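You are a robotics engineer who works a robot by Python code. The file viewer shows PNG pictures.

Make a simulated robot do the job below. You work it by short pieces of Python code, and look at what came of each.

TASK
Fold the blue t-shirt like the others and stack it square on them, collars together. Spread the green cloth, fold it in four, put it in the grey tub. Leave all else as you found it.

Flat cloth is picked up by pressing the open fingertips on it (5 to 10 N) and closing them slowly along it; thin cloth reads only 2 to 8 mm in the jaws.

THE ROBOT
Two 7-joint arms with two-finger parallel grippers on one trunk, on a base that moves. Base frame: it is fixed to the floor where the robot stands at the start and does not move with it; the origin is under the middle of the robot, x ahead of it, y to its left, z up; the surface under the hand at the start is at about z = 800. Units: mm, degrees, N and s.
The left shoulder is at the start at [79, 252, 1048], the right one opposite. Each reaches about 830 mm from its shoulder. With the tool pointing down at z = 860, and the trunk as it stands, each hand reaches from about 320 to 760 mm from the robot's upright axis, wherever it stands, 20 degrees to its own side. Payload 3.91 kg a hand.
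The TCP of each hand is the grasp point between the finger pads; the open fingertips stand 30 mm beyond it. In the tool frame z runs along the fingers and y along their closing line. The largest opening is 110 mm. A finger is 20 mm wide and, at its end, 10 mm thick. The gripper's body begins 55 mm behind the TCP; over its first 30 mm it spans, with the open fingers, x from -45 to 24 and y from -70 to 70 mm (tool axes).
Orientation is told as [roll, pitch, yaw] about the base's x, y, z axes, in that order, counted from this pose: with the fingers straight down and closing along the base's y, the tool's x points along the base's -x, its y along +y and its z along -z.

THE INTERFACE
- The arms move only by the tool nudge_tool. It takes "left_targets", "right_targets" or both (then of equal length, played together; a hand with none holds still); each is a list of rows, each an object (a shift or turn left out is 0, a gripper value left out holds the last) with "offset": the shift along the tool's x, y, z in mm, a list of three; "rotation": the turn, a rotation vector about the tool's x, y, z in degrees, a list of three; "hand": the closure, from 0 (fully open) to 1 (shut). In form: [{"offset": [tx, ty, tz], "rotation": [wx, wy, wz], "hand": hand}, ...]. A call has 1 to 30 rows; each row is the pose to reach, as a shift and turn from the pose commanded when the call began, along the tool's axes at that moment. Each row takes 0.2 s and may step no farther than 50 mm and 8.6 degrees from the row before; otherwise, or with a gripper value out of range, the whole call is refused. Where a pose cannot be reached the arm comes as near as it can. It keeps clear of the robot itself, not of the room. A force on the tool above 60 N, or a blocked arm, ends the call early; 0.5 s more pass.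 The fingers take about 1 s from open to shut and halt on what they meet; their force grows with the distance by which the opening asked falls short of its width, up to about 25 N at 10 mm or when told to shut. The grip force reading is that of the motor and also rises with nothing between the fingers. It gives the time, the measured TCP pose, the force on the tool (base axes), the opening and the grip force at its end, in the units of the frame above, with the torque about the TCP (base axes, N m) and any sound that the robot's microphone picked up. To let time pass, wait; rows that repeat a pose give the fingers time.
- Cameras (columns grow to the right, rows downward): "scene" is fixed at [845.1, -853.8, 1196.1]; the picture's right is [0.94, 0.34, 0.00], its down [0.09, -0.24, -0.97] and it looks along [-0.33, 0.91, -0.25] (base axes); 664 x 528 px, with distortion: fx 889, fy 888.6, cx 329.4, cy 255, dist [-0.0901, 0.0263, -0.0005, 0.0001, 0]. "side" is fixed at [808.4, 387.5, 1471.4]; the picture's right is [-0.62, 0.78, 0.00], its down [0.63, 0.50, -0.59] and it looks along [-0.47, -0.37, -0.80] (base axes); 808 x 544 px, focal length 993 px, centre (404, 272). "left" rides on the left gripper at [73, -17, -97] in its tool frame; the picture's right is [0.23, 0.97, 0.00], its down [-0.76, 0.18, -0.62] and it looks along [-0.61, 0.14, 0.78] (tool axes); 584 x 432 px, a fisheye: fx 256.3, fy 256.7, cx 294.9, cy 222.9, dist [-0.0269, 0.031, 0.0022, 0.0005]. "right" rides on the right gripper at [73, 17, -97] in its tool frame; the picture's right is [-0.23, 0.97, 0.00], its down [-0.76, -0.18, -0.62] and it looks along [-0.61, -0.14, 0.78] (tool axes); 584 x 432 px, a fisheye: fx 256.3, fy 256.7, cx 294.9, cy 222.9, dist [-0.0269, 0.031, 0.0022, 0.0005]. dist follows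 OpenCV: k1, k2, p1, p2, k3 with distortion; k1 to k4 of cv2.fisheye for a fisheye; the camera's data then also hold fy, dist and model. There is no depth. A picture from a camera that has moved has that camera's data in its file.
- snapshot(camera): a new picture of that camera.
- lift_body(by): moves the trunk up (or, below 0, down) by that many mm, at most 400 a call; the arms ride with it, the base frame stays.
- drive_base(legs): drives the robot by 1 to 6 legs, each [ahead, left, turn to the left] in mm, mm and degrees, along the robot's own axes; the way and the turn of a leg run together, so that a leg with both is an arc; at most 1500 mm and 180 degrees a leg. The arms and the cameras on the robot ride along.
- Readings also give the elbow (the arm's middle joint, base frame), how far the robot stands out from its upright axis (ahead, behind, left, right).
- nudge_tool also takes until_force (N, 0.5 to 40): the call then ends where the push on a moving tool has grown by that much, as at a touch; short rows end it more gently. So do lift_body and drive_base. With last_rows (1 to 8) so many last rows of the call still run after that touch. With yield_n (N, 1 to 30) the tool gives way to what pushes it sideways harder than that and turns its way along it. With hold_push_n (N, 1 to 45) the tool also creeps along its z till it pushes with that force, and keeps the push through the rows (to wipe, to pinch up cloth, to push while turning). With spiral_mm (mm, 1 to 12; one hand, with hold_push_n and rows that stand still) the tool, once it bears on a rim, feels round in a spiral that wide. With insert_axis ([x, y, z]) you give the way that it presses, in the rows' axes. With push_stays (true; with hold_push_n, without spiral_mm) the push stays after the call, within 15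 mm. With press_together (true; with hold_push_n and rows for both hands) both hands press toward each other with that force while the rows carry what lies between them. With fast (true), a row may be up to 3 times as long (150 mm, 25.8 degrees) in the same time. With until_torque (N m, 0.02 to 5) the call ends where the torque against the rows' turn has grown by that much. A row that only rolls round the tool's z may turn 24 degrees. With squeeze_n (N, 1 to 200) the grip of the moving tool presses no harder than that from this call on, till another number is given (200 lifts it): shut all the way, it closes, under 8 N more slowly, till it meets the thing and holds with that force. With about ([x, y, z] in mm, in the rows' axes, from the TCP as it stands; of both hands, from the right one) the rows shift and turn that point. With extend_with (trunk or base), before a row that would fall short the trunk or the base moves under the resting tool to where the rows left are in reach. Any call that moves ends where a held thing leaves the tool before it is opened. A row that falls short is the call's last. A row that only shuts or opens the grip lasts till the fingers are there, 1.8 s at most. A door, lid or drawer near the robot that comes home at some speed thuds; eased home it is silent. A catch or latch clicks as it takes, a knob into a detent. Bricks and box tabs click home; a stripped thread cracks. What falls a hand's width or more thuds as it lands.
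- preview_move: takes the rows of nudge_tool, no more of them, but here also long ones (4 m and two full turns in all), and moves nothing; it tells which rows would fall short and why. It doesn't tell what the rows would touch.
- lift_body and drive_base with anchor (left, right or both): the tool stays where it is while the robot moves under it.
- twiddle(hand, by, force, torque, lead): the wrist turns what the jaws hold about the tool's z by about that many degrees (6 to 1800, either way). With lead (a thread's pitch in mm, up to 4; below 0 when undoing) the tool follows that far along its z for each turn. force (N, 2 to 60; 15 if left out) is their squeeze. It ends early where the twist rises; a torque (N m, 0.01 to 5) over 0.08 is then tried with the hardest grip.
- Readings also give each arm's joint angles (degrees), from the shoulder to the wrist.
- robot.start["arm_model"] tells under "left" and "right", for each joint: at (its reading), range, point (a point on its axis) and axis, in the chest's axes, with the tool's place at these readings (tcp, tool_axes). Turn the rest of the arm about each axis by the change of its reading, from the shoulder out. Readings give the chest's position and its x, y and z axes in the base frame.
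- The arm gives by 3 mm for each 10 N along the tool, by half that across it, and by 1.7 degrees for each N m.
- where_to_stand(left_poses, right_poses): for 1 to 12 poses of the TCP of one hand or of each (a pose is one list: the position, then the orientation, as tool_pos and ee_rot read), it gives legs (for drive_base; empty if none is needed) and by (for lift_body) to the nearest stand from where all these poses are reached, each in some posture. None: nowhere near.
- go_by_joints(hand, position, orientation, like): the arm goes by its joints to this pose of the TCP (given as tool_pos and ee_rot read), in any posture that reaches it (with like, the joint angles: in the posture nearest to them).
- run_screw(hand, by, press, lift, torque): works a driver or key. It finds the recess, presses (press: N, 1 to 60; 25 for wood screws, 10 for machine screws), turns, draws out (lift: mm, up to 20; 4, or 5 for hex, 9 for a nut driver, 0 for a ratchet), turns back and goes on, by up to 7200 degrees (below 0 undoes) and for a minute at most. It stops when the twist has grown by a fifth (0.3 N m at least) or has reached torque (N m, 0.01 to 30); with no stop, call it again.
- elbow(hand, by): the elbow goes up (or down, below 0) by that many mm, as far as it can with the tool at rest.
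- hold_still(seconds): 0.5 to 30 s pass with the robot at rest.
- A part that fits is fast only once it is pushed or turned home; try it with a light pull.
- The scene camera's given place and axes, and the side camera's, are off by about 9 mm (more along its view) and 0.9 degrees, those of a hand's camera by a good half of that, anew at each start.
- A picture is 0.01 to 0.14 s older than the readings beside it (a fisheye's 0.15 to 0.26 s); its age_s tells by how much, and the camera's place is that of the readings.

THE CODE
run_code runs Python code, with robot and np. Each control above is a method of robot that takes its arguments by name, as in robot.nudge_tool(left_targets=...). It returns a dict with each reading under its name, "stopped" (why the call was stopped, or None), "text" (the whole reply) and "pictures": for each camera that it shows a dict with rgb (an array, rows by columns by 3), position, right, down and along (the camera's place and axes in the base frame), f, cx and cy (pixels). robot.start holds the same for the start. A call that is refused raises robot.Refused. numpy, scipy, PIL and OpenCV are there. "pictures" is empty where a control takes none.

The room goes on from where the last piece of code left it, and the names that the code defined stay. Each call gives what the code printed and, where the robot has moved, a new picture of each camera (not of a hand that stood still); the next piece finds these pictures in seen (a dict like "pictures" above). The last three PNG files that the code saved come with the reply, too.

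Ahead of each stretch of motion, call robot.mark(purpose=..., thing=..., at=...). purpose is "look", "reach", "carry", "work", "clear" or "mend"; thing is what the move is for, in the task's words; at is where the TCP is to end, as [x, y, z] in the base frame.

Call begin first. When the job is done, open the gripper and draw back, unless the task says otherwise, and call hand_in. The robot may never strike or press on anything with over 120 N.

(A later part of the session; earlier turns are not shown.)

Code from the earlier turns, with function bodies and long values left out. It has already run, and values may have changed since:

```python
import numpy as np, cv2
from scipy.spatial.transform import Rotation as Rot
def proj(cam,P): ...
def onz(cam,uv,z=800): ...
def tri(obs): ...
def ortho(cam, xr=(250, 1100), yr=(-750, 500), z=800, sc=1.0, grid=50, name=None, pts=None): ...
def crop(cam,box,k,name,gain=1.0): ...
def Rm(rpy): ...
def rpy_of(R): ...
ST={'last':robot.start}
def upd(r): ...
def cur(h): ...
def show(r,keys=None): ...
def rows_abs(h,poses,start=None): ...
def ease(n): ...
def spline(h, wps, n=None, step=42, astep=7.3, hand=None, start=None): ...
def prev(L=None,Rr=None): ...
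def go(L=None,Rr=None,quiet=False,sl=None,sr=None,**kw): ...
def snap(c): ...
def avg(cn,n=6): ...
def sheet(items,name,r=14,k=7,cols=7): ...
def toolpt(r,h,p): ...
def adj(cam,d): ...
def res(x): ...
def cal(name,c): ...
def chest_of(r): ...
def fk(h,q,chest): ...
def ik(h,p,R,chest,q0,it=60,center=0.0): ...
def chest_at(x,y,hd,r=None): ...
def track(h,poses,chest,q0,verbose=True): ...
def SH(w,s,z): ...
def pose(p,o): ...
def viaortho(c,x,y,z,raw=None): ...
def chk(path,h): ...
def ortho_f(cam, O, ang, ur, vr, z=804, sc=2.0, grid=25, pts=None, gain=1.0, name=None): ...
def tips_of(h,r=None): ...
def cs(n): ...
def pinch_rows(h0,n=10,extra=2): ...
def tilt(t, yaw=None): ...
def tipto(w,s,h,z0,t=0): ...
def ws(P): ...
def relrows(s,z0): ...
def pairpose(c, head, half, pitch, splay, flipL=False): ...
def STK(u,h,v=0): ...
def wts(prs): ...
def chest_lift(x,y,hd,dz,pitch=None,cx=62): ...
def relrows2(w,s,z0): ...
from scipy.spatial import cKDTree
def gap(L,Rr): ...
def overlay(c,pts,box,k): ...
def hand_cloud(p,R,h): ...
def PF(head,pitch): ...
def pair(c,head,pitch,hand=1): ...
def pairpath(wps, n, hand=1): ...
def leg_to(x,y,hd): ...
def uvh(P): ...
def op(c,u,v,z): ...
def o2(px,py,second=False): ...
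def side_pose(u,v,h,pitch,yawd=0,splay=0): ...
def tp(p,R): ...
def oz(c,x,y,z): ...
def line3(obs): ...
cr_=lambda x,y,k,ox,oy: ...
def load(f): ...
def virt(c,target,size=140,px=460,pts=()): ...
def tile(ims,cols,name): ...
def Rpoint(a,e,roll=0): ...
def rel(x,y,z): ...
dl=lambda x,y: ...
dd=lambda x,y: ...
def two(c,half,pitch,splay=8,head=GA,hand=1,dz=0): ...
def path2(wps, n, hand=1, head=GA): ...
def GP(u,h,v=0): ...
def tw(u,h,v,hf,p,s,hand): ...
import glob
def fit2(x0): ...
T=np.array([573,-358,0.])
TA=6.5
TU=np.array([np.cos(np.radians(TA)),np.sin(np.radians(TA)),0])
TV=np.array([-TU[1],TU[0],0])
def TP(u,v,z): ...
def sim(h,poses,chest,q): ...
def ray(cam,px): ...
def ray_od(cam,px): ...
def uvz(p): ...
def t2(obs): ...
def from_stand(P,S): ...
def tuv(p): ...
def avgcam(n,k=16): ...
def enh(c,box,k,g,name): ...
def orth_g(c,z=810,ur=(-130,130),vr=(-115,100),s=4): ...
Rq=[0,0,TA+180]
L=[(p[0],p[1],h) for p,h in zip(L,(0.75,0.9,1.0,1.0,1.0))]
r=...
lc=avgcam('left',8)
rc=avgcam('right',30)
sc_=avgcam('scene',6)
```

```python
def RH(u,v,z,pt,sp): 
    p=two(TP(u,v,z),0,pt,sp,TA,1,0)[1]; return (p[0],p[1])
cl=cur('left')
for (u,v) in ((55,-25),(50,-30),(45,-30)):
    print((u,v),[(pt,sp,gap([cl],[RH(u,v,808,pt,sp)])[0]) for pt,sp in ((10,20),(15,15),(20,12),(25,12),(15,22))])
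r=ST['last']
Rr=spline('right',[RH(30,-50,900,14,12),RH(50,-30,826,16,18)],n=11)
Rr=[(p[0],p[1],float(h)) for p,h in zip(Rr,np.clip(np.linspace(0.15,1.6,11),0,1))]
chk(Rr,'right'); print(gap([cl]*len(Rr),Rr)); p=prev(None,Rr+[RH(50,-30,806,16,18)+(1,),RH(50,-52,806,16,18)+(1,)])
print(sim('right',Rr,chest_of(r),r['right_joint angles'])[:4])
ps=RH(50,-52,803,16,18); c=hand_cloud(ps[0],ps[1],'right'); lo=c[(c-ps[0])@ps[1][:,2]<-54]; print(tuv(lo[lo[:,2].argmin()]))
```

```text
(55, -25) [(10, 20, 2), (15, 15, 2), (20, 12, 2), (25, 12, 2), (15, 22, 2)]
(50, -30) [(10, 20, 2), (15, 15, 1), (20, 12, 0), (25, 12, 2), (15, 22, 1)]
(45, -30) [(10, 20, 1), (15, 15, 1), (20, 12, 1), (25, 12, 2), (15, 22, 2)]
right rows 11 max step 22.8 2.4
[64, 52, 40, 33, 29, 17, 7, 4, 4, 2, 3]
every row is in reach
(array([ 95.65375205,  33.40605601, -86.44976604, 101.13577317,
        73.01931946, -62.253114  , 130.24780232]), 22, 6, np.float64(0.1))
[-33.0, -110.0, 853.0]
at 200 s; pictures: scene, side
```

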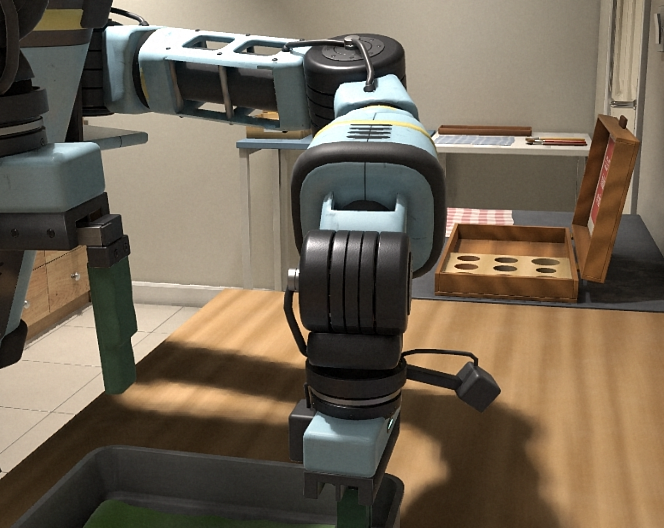

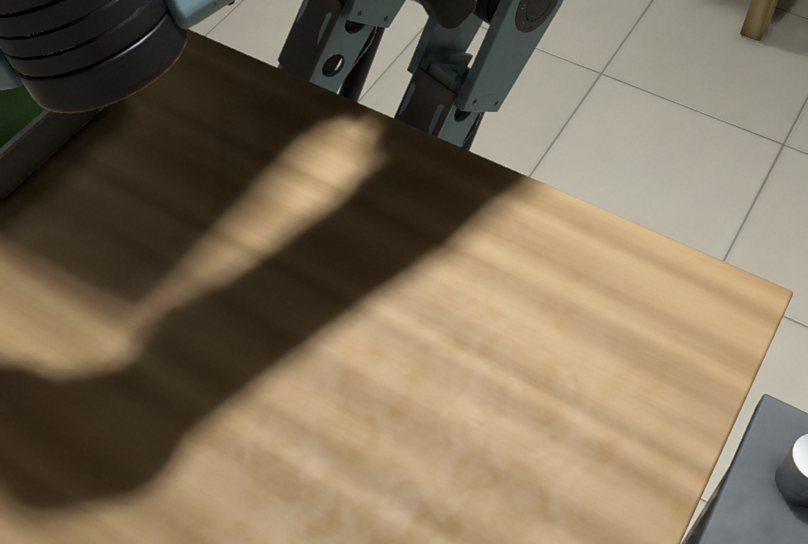

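```python
def cloud2(p,R,h,n=9):
    pts=[]
    def box(x,y,z,n=n):
        for a in np.linspace(*x,n):
            for b in np.linspace(*y,2*n):
                for c in np.linspace(*z,n): pts.append((a,b,c))
    box((-26,26),(-70,70),(-110,-55)); box((-48,-24),(-25,25),(-112,-60),5)
    cy=-17 if h=='left' else 17
    box((62,98),(cy-18,cy+18),(-122,-88),4); box((-10,10),(-20,20),(-55,30),5)
    for z in np.linspace(-240,-110,14):
        rr=44 if z>-150 else 60
        for a in np.linspace(0,2*np.pi,24): pts.append((rr*np.cos(a),rr*np.sin(a),z))
    return np.asarray(p)+np.array(pts)@np.asarray(R).T
CL=cloud2(cl[0],cl[1],'left'); KT=cKDTree(CL)
def g2(ps):
    B=cloud2(ps[0],ps[1],'right'); d,i=KT.query(B); k=d.argmin(); return round(float(d[k])),tuv(B[k])
for (u,v) in ((50,-30),(40,-35),(30,-35)):
    print((u,v),[(pt,sp,g2(RH(u,v,803,pt,sp))) for pt,sp in ((15,15),(25,12),(20,20))])
print(ST['last']['right_joint angles'],np.round(cur('right')[1],2),np.round(Rr[-1][1],2))
track('right',Rr[::2],chest_of(r),r['right_joint angles'])
```

```text
(50, -30) [(15, 15, (1, [43.0, 3.0, 937.0])), (25, 12, (2, [7.0, 6.0, 937.0])), (20, 20, (2, [19.0, 1.0, 937.0]))]
(40, -35) [(15, 15, (2, [7.0, 15.0, 947.0])), (25, 12, (3, [7.0, 28.0, 935.0])), (20, 20, (3, [8.0, 19.0, 946.0]))]
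(30, -35) [(15, 15, (2, [9.0, 5.0, 947.0])), (25, 12, (8, [1.0, 4.0, 932.0])), (20, 20, (3, [3.0, 20.0, 948.0]))]
[113.2, 42.2, -76.7, 117.6, 94.1, -97.4, -33.0] [[-0.22  0.97  0.03]
 [ 0.97  0.22  0.06]
 [ 0.05  0.04 -1.  ]] [[-0.3   0.93  0.22]
 [ 0.92  0.21  0.34]
 [ 0.27  0.3  -0.91]]
right [ 537. -460. 1017.] q [116.  42. -81. 116.  94. -93. 140.] err 0.0 0.0 elbow [ 364. -731. 1160.] wrist [ 528. -474. 1206.]
right [ 565. -440.  989.] q [112.  39. -82. 113.  88. -87. 138.] err 0.0 0.0 elbow [ 375. -720. 1143.] wrist [ 546. -465. 1177.]
right [ 589. -423.  957.] q [108.  37. -83. 110.  83. -80. 137.] err 0.0 0.0 elbow [ 382. -712. 1121.] wrist [ 558. -459. 1141.]
right [ 605. -409.  922.] q [103.  36. -85. 108.  77. -73. 136.] err 0.0 0.0 elbow [ 384. -705. 1098.] wrist [ 565. -456. 1101.]
right [ 616. -398.  881.] q [ 99.  34. -86. 104.  74. -67. 132.] err 0.0 0.0 elbow [ 384. -698. 1073.] wrist [ 574. -455. 1057.]
right [ 619. -392.  853.] q [ 96.  33. -86. 101.  73. -62. 130.] err 0.0 0.0 elbow [ 382. -693. 1057.] wrist [ 577. -456. 1027.]
at 200 s; pictures: none, as the robot has not moved
```

```python
s=open('helper.py').read(); print([l for l in s.split('\n') if 'R0' in l][:5])
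R0=np.diag([-1.,1.,-1.])
print(np.round(cur('right')[1],2),np.round(cur('left')[1],2))
cl=cur('left'); CL=cloud2(cl[0],cl[1],'left'); KT=cKDTree(CL)
for (u,v) in ((55,-25),(50,-30),(40,-35)):
    print((u,v),[(pt,sp,g2(RH(u,v,803,pt,sp))) for pt,sp in ((15,15),(25,12),(20,20))])
# make sure no other helper name has been overwritten
import ast
names=set()
for fn in glob.glob('helper*.py'):
    for nd in ast.parse(open(fn).read()).body:
        if isinstance(nd,ast.FunctionDef): 
            if not callable(globals().get(nd.name)): print('broken',nd.name)
        elif isinstance(nd,ast.Assign):
            for t in nd.targets:
                for k in ast.walk(t):
                    if isinstance(k,ast.Name): names.add(k.id)
print(names)
```

```text
[]
[[ 0.11 -0.99  0.03]
 [-0.99 -0.11  0.06]
 [-0.06 -0.04 -1.  ]] [[ 0.99  0.11  0.  ]
 [ 0.11 -0.99  0.  ]
 [ 0.   -0.   -1.  ]]
(55, -25) [(15, 15, (1, [96.0, -25.0, 920.0])), (25, 12, (1, [81.0, -17.0, 913.0])), (20, 20, (4, [83.0, -30.0, 908.0]))]
(50, -30) [(15, 15, (2, [95.0, -27.0, 907.0])), (25, 12, (3, [73.0, -24.0, 919.0])), (20, 20, (10, [78.0, -35.0, 908.0]))]
(40, -35) [(15, 15, (7, [77.0, -32.0, 905.0])), (25, 12, (10, [66.0, -27.0, 913.0])), (20, 20, (14, [75.0, -40.0, 910.0]))]
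{'R0', 'AM', 'ST'}
at 200 s; pictures: none, as the robot has not moved
```

```python
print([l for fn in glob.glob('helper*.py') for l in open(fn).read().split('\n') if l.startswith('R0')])
rim=np.array([TP(u,v,z) for z in (848,838) for u in np.linspace(-130,133,60) for v in (107,-114)]+[TP(u,v,z) for z in (848,838) for v in np.linspace(-114,107,50) for u in (-130,133)]); KR=cKDTree(rim)
def RH(u,v,z,pt,sp,yaw=90):
    R=PF(TA,pt)@Rot.from_euler('x',sp,degrees=True).as_matrix()@Rm([0,0,yaw]); return tp(TP(u,v,z),R)
res=[]
for yaw in (90,70,50,30,10):
    for pt in (15,22,30):
        for sp in (0,8,16):
            g=g2(RH(48,-30,803,pt,sp,yaw))[0]
            ps=RH(48,-52,803,pt,sp,yaw); B=cloud2(ps[0],ps[1],'right',6); cr_=KR.query(B)[0].min(); 
            res.append((yaw,pt,sp,g,round(cr_),round(B[(B-ps[0])@ps[1][:,2]<-54][:,2].min())))
print([x for x in res if x[3]>=16 and x[4]>=14])
```

```text
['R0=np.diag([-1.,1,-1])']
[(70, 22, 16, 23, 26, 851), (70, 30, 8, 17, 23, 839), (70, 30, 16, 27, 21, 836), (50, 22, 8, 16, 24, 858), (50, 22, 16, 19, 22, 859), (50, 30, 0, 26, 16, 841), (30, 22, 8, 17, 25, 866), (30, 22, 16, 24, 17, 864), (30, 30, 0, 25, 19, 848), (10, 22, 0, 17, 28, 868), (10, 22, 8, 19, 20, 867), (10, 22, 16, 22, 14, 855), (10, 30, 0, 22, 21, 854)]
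at 200 s; pictures: none, as the robot has not moved
```

```python
r=ST['last']; PT,SP,YW=22,3,8
Rr=spline('right',[RH(8,-62,915,14,3,40),RH(41,-32,850,PT,SP,YW),RH(45,-30,824,PT,SP,YW)],n=15)
Rr=[(p[0],p[1],float(h)) for p,h in zip(Rr,np.clip(np.linspace(0.12,1.8,15),0,1))]
chk(Rr,'right'); print([g2(p)[0] for p in Rr],g2(RH(45,-30,806,PT,SP,YW))[0])
print([round(KR.query(cloud2(p[0],p[1],'right',6))[0].min()) for p in Rr+[RH(45,-52,806,PT,SP,YW)]])
p=prev(None,Rr+[RH(45,-30,806,PT,SP,YW)+(1,),RH(45,-52,806,PT,SP,YW)+(1,)])
q=track('right',Rr[::3]+Rr[-1:],chest_of(r),r['right_joint angles'])
```

```text
right rows 15 max step 19.5 6.4
[92, 91, 88, 81, 75, 69, 64, 57, 48, 40, 31, 25, 25, 23, 21] 21
[140, 132, 123, 115, 106, 97, 87, 78, 69, 64, 61, 59, 59, 61, 46, 27]
every row is in reach
right [ 532. -463. 1019.] q [113.  42. -77. 117.  93. -96. -30.] err 0.0 0.0 elbow [ 363. -732. 1149.] wrist [ 523. -476. 1208.]
right [ 553. -447.  992.] q [110.  40. -79. 116.  86. -91. -11.] err 0.1 0.1 elbow [ 370. -724. 1134.] wrist [ 530. -465. 1180.]
right [ 572. -430.  960.] q [106.  37. -81. 115.  77. -87.   9.] err 0.0 0.0 elbow [ 381. -712. 1115.] wrist [ 535. -447. 1146.]
right [ 589. -411.  928.] q [102.  34. -83. 114.  68. -83.  30.] err 0.0 0.0 elbow [ 389. -698. 1091.] wrist [ 537. -428. 1110.]
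right [ 604. -390.  889.] q [ 96.  31. -83. 112.  57. -80.  50.] err 0.0 0.0 elbow [ 392. -681. 1059.] wrist [ 537. -409. 1065.]
right [ 610. -386.  852.] q [ 92.  29. -85. 108.  51. -76.  53.] err 0.0 0.0 elbow [ 390. -673. 1038.] wrist [ 541. -403. 1028.]
at 200 s; pictures: scene, side
```

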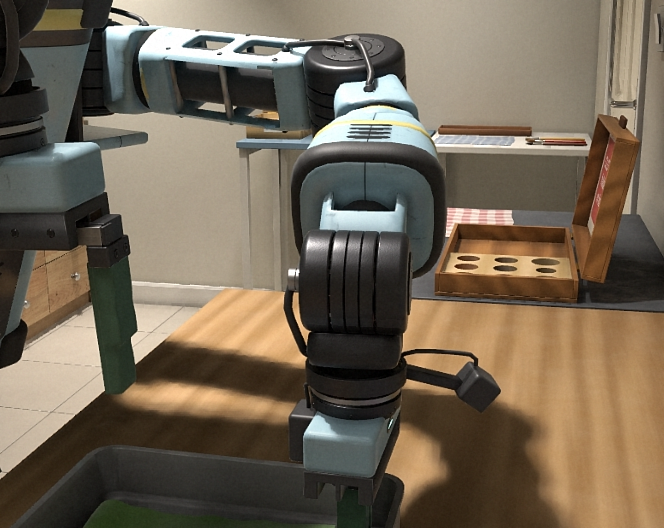

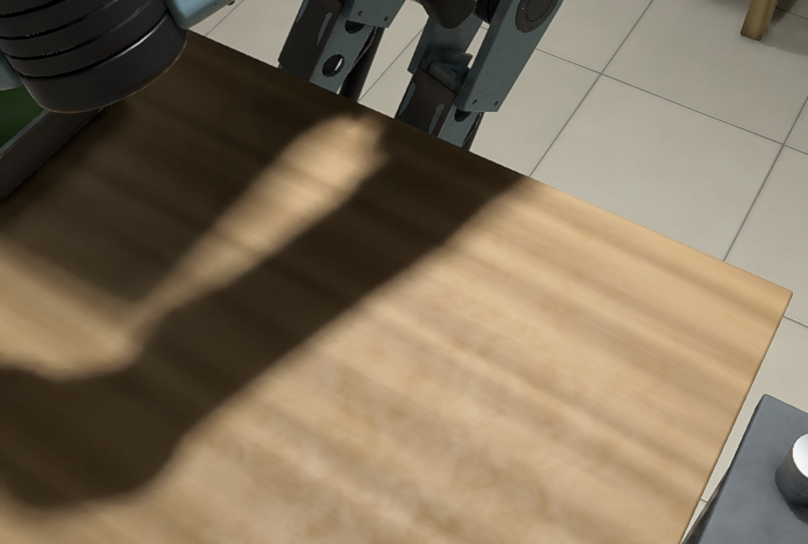

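```python
robot.mark(purpose='mend',thing='green cloth',at=[float(v) for v in RH(45,-51,808,PT,SP,YW)[0]])
r=go(None,Rr)
if r['stopped'] is None:
    D=[RH(45,-30,z,PT,SP,YW)+(1.0,) for z in (820,816,813,810,807,804,802)]
    r=go(None,D,until_force=1.5)
    print([tuv(p) for p in tips_of('right')])
lc=avgcam('left',6); rc=avgcam('right',6)
ortho_f(lc,T,TA,(20,140),(-120,110),z=807,sc=5.0,grid=20,gain=1.4,name='a_l2.png')
enh(rc,(120,40,480,300),3,2.0,'a_r.png')
```

```text
t 203.8 stopped: None
  left [669.2, -301.8, 837.5] [-0.2, 0.1, -173.6] F [0.2, -0.2, 2.6] open 0.0 gf 19.6 J [113.3, 10.2, -109.8, 76.2, -87.1, 70.1, 84.2] el [579.1, -26.0, 1130.9]
  right [609.8, -385.6, 851.5] [-0.4, -22.1, 15.1] F [0.2, 0.1, 0.1] open 0.0 gf 19.7 J [91.9, 29.1, -84.2, 108.3, 51.1, -77.4, 52.9] el [390.0, -672.0, 1034.1]
  base [135.9, -223.1, -12.0] chest [177.3, -230.4, 1161.0] trunk [-416.0, 99.0] out [630.0, 280.0, 360.0, 450.0]
t 205.8 stopped: stopped in row 7 (right hand): the force on the tool changed by as much as was asked; the commanded pose now lies on the row's line, as far along as the tool got
  left [669.1, -301.7, 837.7] [-0.2, 0.1, -173.6] F [0.2, 0.0, 0.8] open 0.0 gf 19.4 J [113.4, 10.2, -109.8, 76.3, -87.1, 70.2, 84.2] el [579.1, -26.0, 1130.9]
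  right [610.8, -385.4, 834.6] [-0.5, -22.1, 15.2] F [0.3, 0.1, 1.0] open 0.0 gf 19.8 J [90.2, 28.8, -84.9, 106.8, 49.4, -75.8, 52.4] el [387.0, -670.0, 1024.9]
  base [135.9, -223.1, -12.0] chest [177.3, -230.4, 1161.0] trunk [-415.0, 100.0] out [630.0, 280.0, 360.0, 450.0]
[[55.0, -29.0, 811.0], [56.0, -39.0, 811.0], [55.0, -29.0, 811.0], [53.0, -19.0, 810.0], [36.0, -31.0, 803.0], [38.0, -41.0, 803.0], [36.0, -31.0, 803.0], [35.0, -22.0, 803.0]]
at 206 s; pictures: scene, right, side, a_l2.png, a_r.png
```

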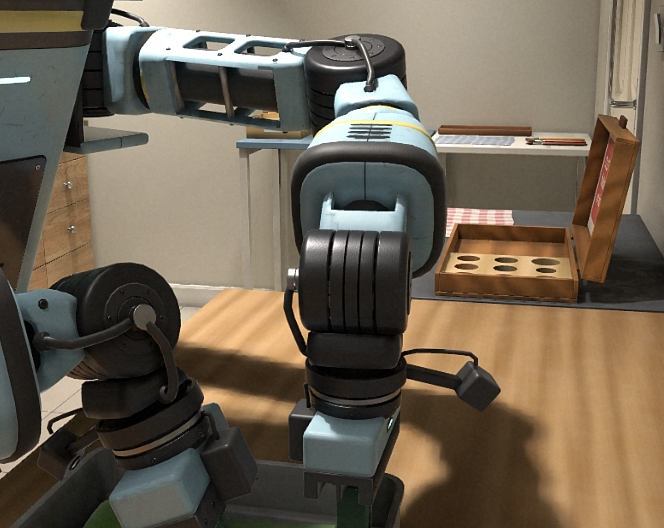

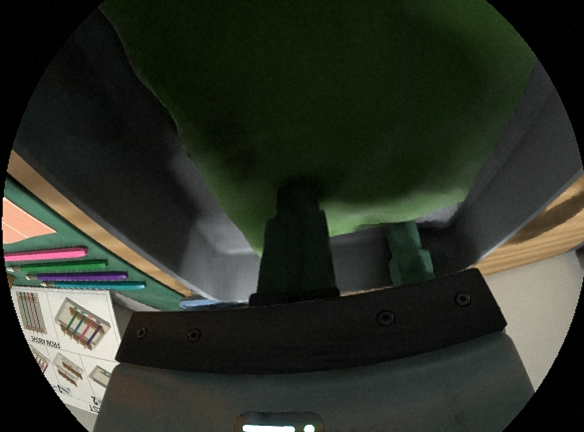

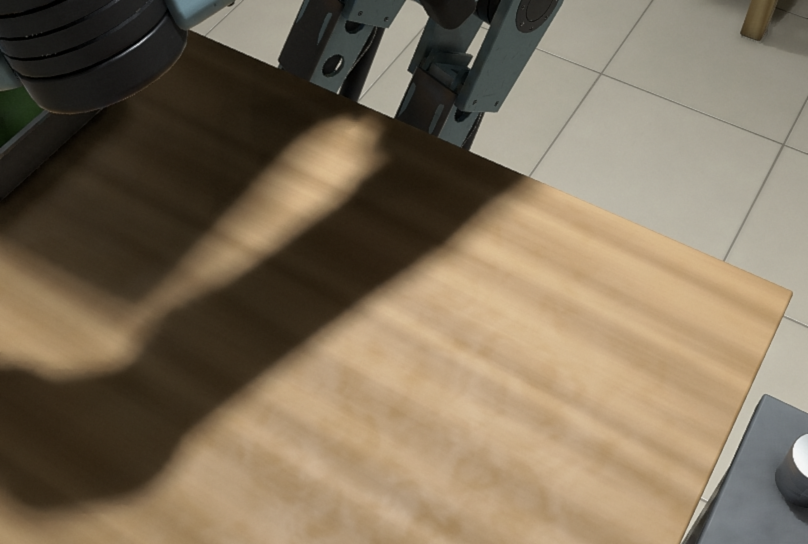

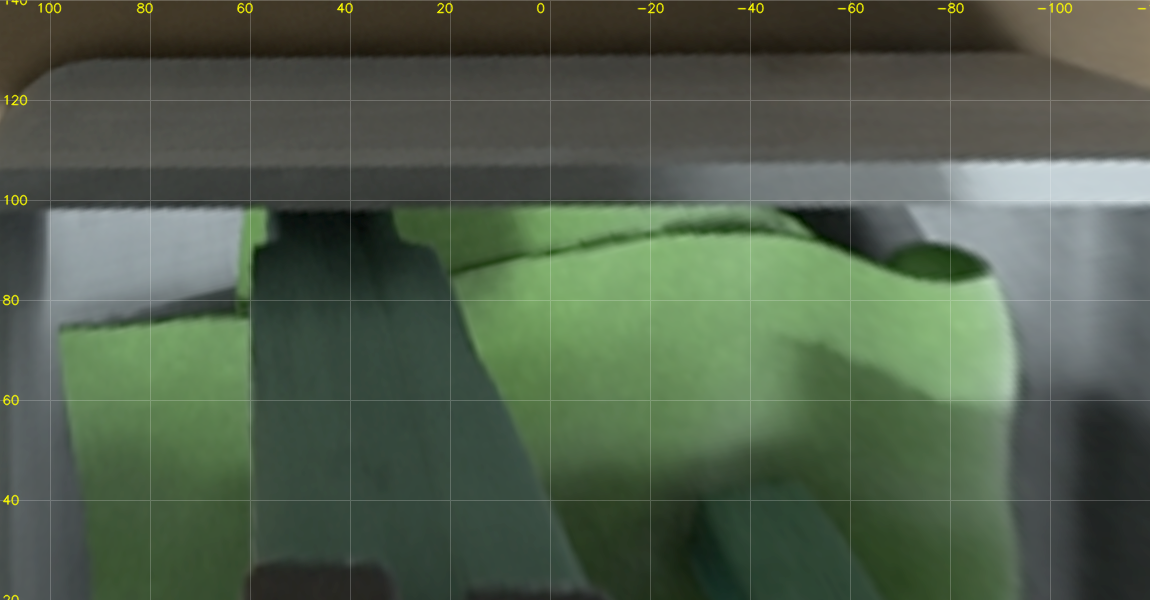

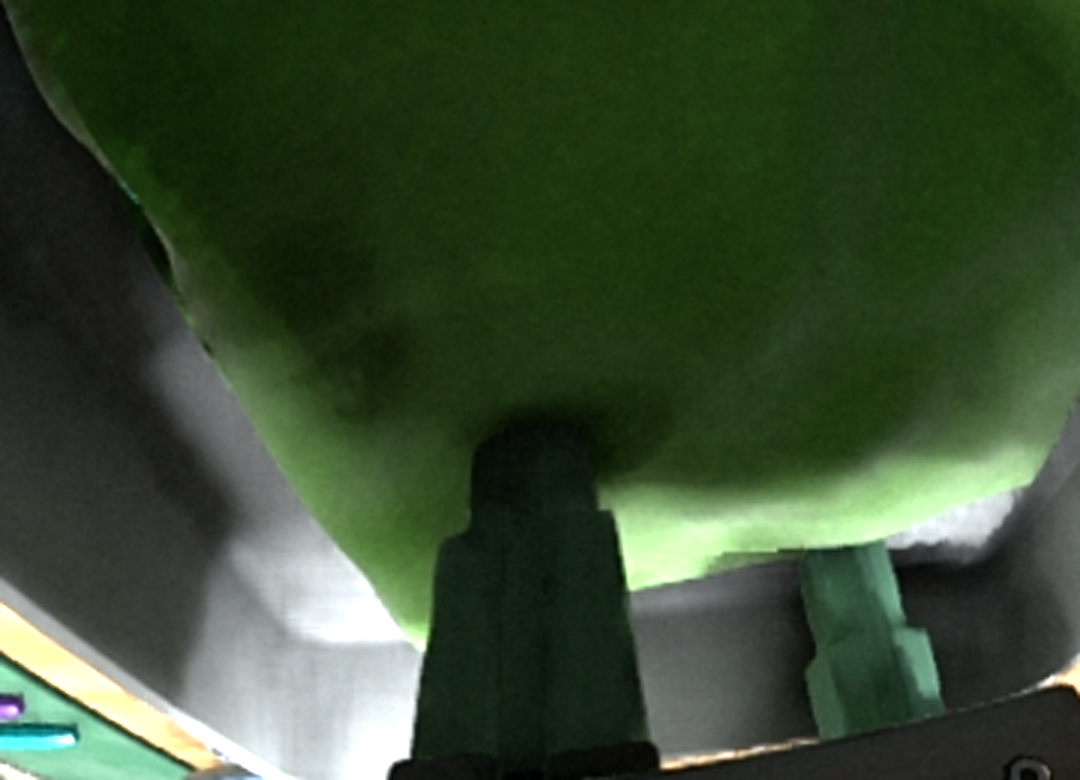

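```python
pr,Rq_=cur('right'); dd=Rq_.T@(-18*TV+1.5*TU); dn=Rq_.T@np.array([0,0,-0.3])
ss=(0,0.08,0.25,0.5,0.75,0.92,1.0)
r=upd(robot.nudge_tool(left_targets=[{'offset':[0,0,1.8],'hand':1.0}]*len(ss),right_targets=[{'offset':[float(v) for v in dd*s+dn],'hand':1.0} for s in ss])); show(r)
lc=avgcam('left',6); rc=avgcam('right',6)
ortho_f(lc,T,TA,(20,140),(-120,110),z=807,sc=5.0,grid=20,gain=1.4,name='a_l2.png')
enh(rc,(80,0,540,300),2,2.0,'a_r.png')
```

```text
t 207.6 stopped: None
  left [669.2, -301.8, 837.4] [-0.1, 0.1, -173.6] F [0.2, 0.1, 3.6] open 0.0 gf 19.7 J [113.3, 10.2, -109.8, 76.2, -87.1, 70.1, 84.2] el [579.1, -26.0, 1130.9]
  right [613.9, -402.9, 834.3] [-0.4, -22.2, 15.1] F [0.1, 1.0, 2.0] open 0.0 gf 19.5 J [90.1, 31.1, -84.3, 106.7, 50.2, -74.5, 50.2] el [380.1, -681.0, 1027.0]
  base [135.9, -223.1, -12.0] chest [177.2, -230.2, 1161.0] trunk [-415.0, 100.0] out [630.0, 280.0, 360.0, 460.0]
at 208 s; pictures: scene, right, side, a_l2.png, a_r.png
```

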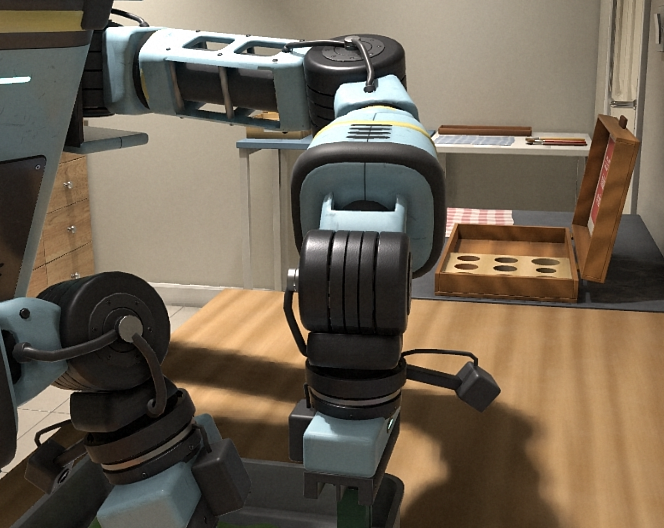

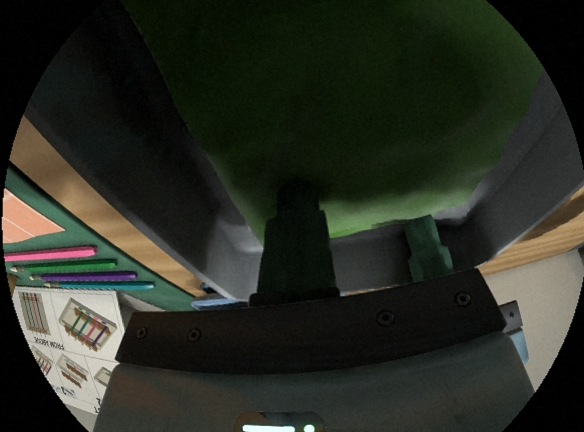

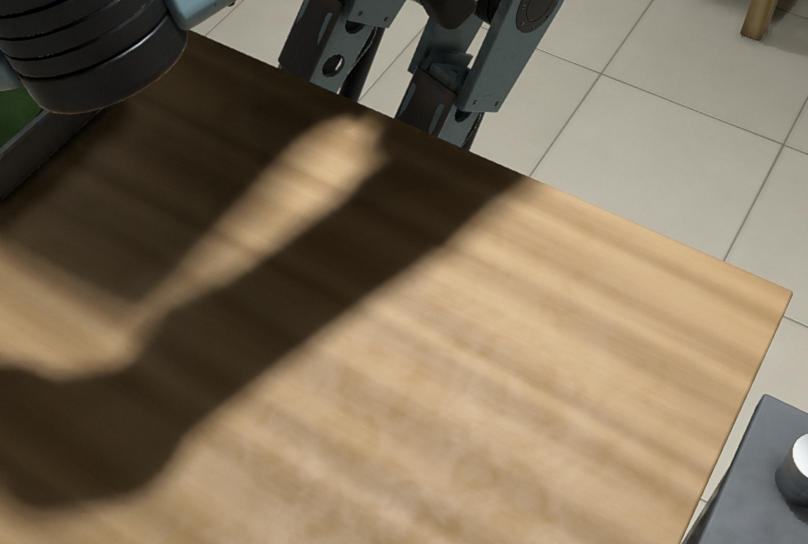

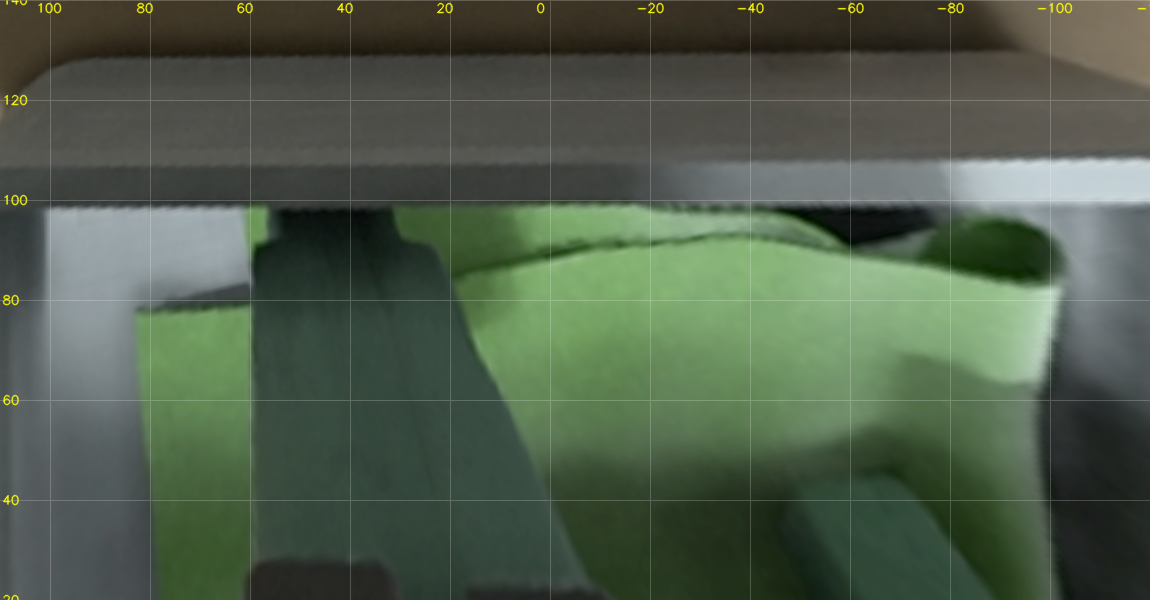

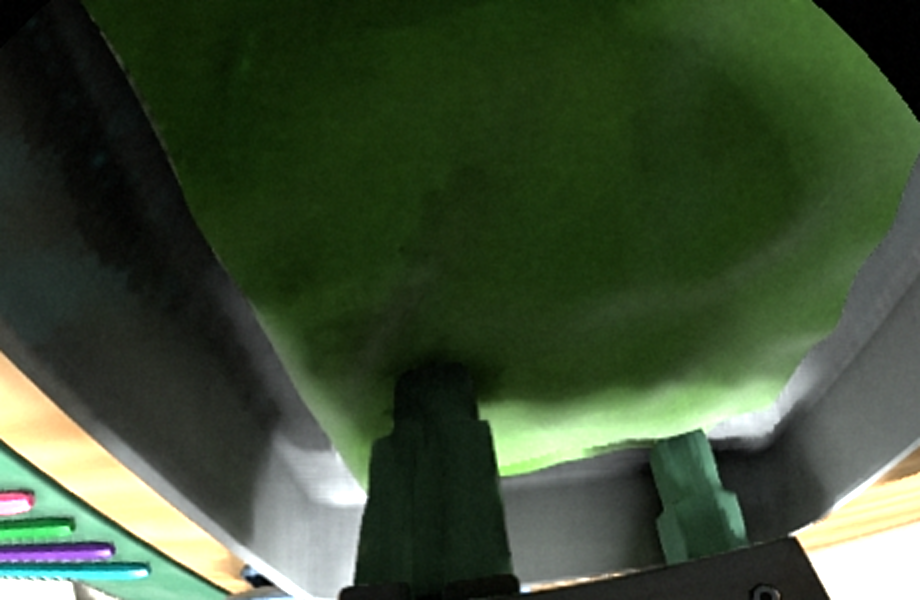

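```python
pl,Rl=cur('left'); pr,Rr_=cur('right')
tl=pl+30*Rl[:,2]; tr=pr+30*Rr_[:,2]; print(tuv(tl),tuv(tr))
Z=np.array([0,0,1.])
L=[(pl-0.8*Z,Rl,1.0)]*3+[(pl-0.8*Z,Rl,1.0),(pl+6*Z,Rl,1.0)]
Rr=[(pr-3*TV-0.3*Z,Rr_,1.0),(pr-6.5*TV-0.3*Z,Rr_,1.0),(pr-7*TV+3*Z,Rr_,1.0),(pr-7*TV+12*Z,Rr_,1.0),(pr-7*TV+27*Z,Rr_,1.0)]
L2=spline('left',[tp(TP(100,46,875),[0,0,TA+180]),tp(TP(60,85,1010),[0,0,TA+175])],n=9,start=L[-1][:2])
R2=spline('right',[RH(35,-62,895,17,3,YW),RH(-25,-125,1005,5,3,YW+10)],n=9,start=Rr[-1][:2])
hs=[1,1,0.9,0.72,0.54,0.36,0.18,0,0]
L+=[(p[0],p[1],float(h)) for p,h in zip(L2,hs)]; Rr+=[(p[0],p[1],float(h)) for p,h in zip(R2,hs)]
chk(L,'left');chk(Rr,'right')
print([round(cKDTree(cloud2(a[0],a[1],'left',6)).query(cloud2(b[0],b[1],'right',6))[0].min()) for a,b in zip(L,Rr)]); print(gap(L,Rr))
print([tuv(a[0]+30*a[1][:,2])[2] for a in L]); p=prev(L,Rr)
r=ST['last']
for h,pp in (('left',L),('right',Rr)):
    q,w,js,err,el=sim(h,pp,chest_of(r),r[h+'_joint angles']); print(h,q.round(),w,js,err,el[-1].round())
```

```text
[102.0, 45.0, 807.0] [47.0, -48.0, 807.0]
left rows 14 max step 27.9 0.9
right rows 14 max step 27.5 2.9
[23, 23, 23, 23, 23, 23, 23, 26, 31, 41, 56, 67, 82, 93]
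[23, 23, 23, 23, 23, 23, 21, 19, 19, 28, 45, 67, 82, 93]
[807.0, 807.0, 807.0, 807.0, 813.0, 829.0, 853.0, 879.0, 905.0, 931.0, 956.0, 980.0, 999.0, 1010.0]
every row is in reach
left [133.  21. -99.  96. -74.  86.  86.] 29 6 0.2 [ 567.   37. 1245.]
right [ 110.   42.  -71.  112.   90. -101.   33.] 14 6 0.2 [ 362. -732. 1137.]
at 208 s; pictures: scene, side
```

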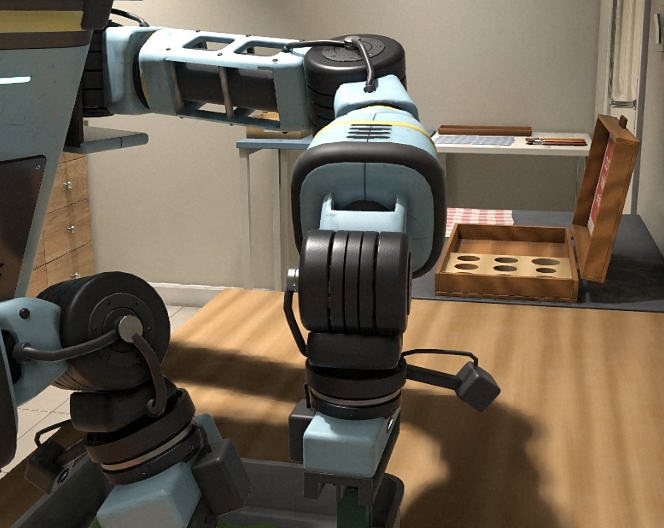

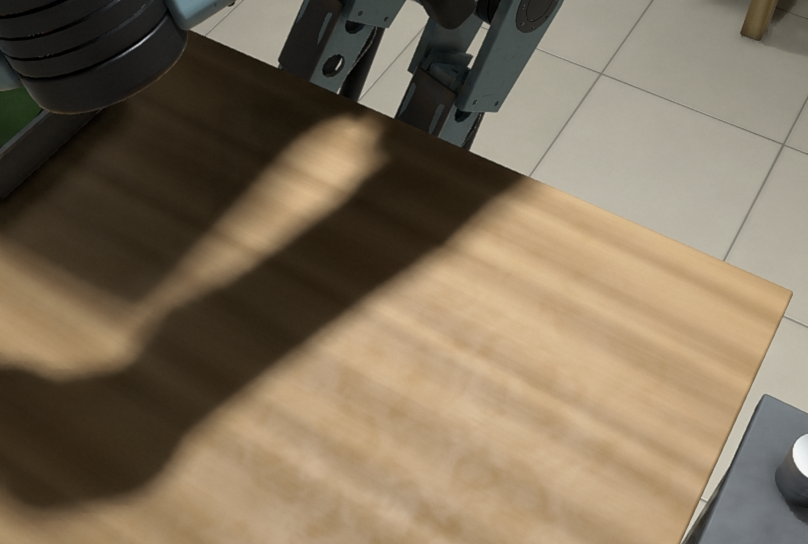

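```python
robot.mark(purpose='clear',thing='green cloth',at=[float(v) for v in L[-1][0]])
r=go(L,Rr)
lc=avgcam('left',12); rc=avgcam('right',12)
ortho_f(lc,T,TA,(-150,150),(-140,140),z=810,sc=3.0,gain=1.6,name='a_l.png')
ortho_f(rc,T,TA,(-150,150),(-140,140),z=810,sc=3.0,gain=1.8,name='a_r.png')
```

```text
t 210.9 stopped: None
  left [623.2, -267.1, 1037.9] [0.0, 0.1, -178.5] F [0.2, 0.6, 0.0] open 110.1 gf 0.1 J [132.6, 20.7, -99.3, 95.7, -74.2, 85.6, 86.6] el [568.1, 35.9, 1244.0]
  right [560.0, -488.3, 1034.0] [1.5, -5.8, 24.8] F [0.2, 0.1, 0.1] open 109.8 gf 0.1 J [109.9, 42.1, -70.8, 111.9, 90.2, -100.3, 32.2] el [361.0, -733.9, 1137.0]
  base [135.9, -223.1, -12.0] chest [177.5, -230.3, 1161.0] trunk [-415.0, 100.0] out [580.0, 280.0, 410.0, 530.0]
at 211 s; pictures: scene, right, left, side, a_l.png, a_r.png
```

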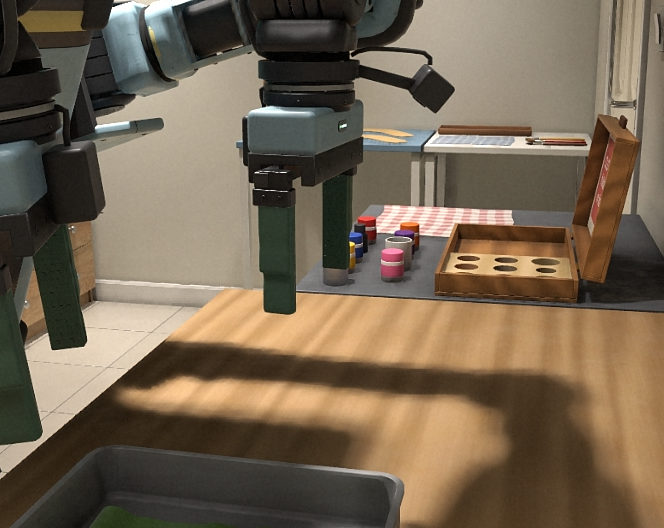

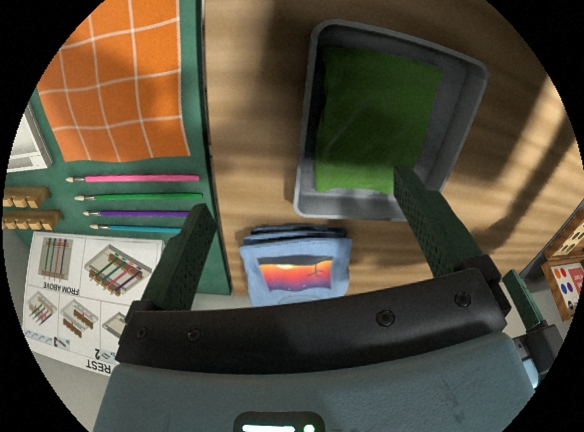

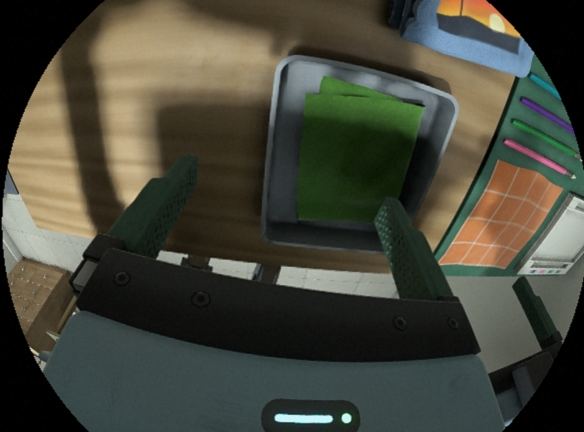

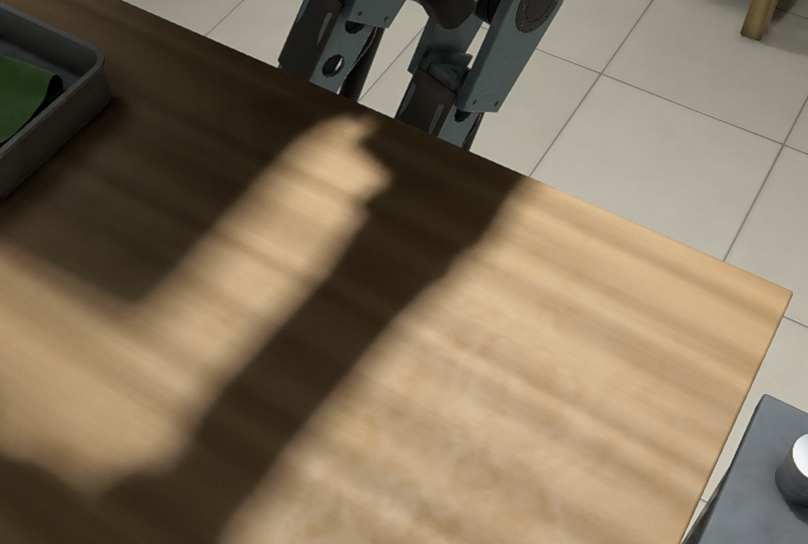

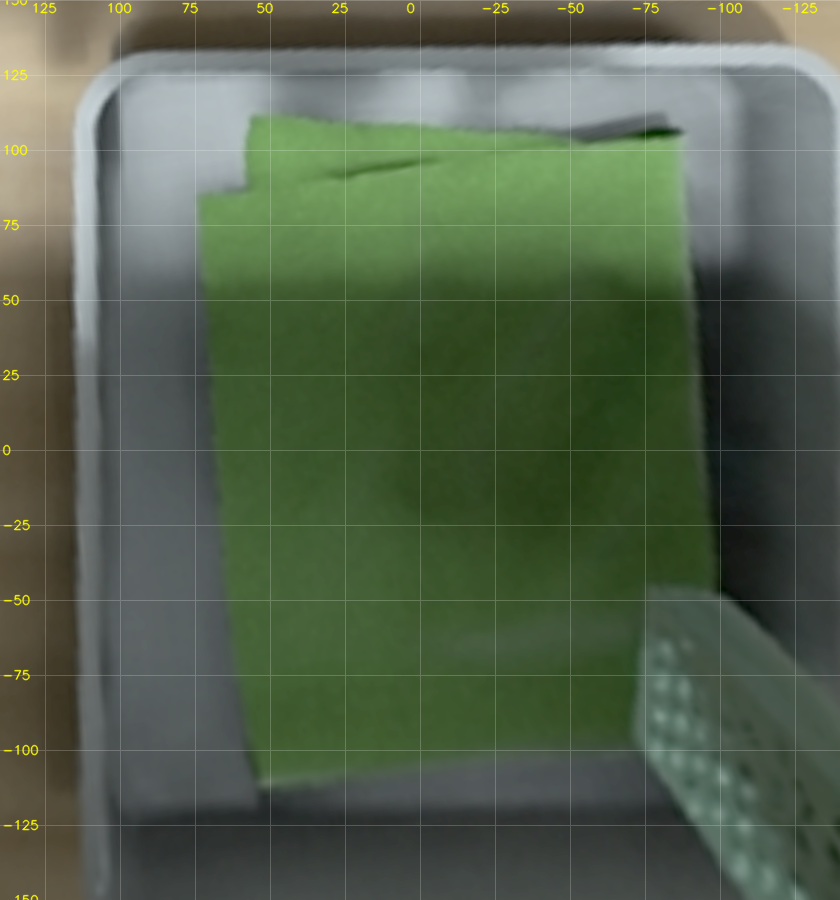

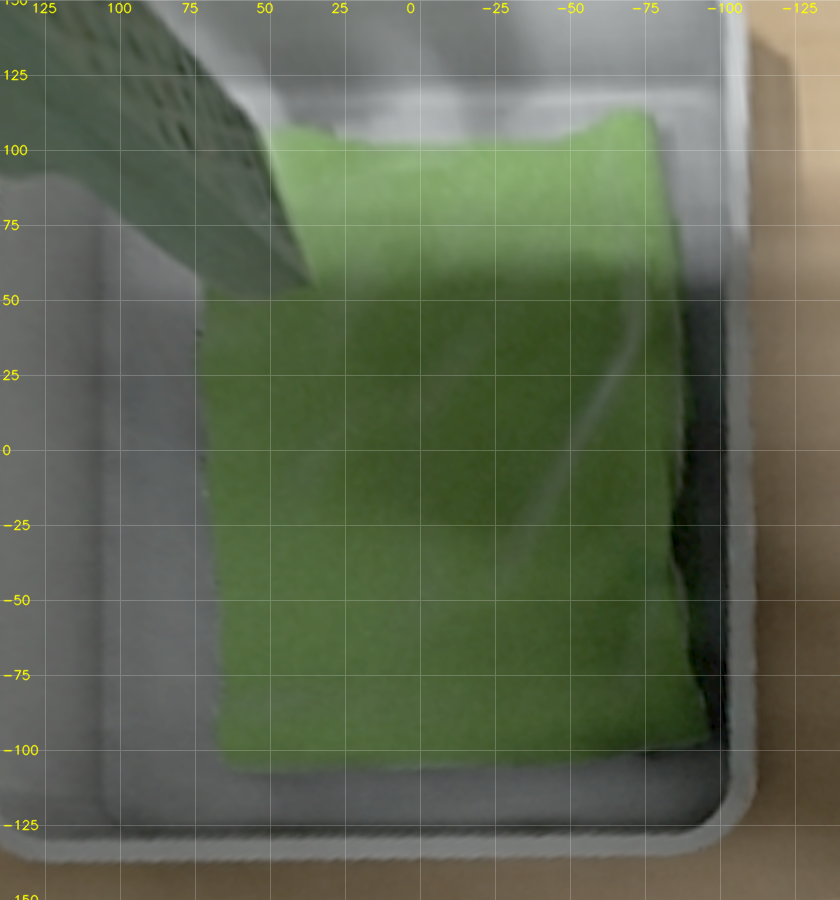

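```python
ortho_f(rc,T,TA,(-160,460),(-300,160),z=848,sc=1.6,grid=50,gain=1.3,name='a_r.png')
ortho_f(lc,T,TA,(-160,460),(-300,160),z=848,sc=1.6,grid=50,gain=1.3,name='a_l.png')
```

```text
at 211 s; pictures: a_r.png, a_l.png
```

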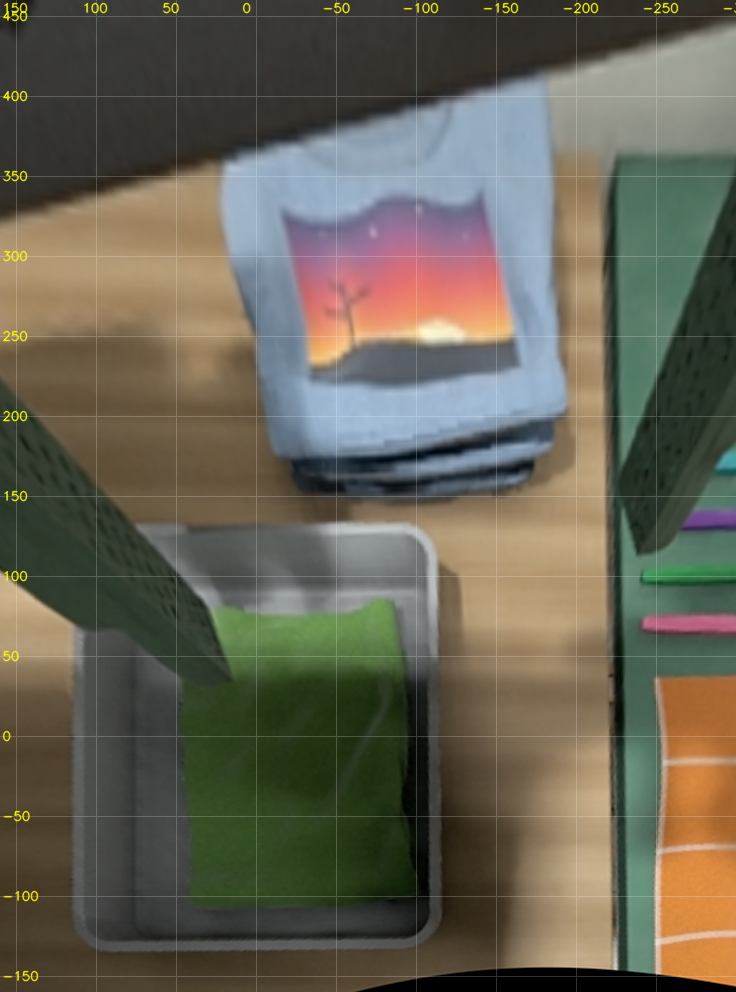

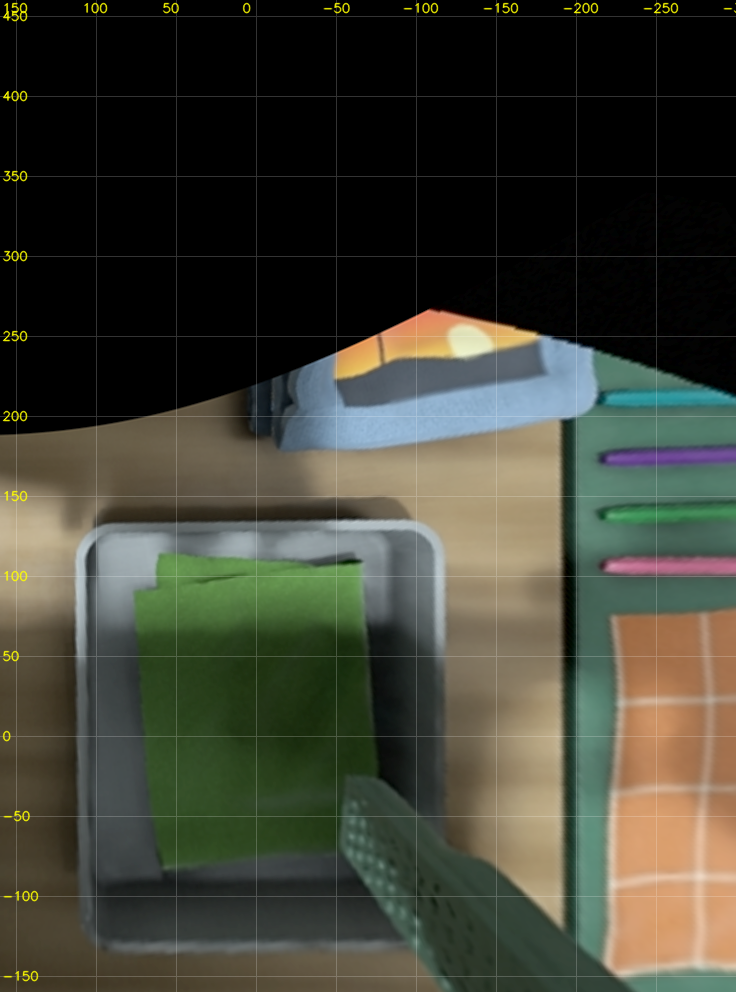

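Request:
hand_in()

```text
Handed in.
```

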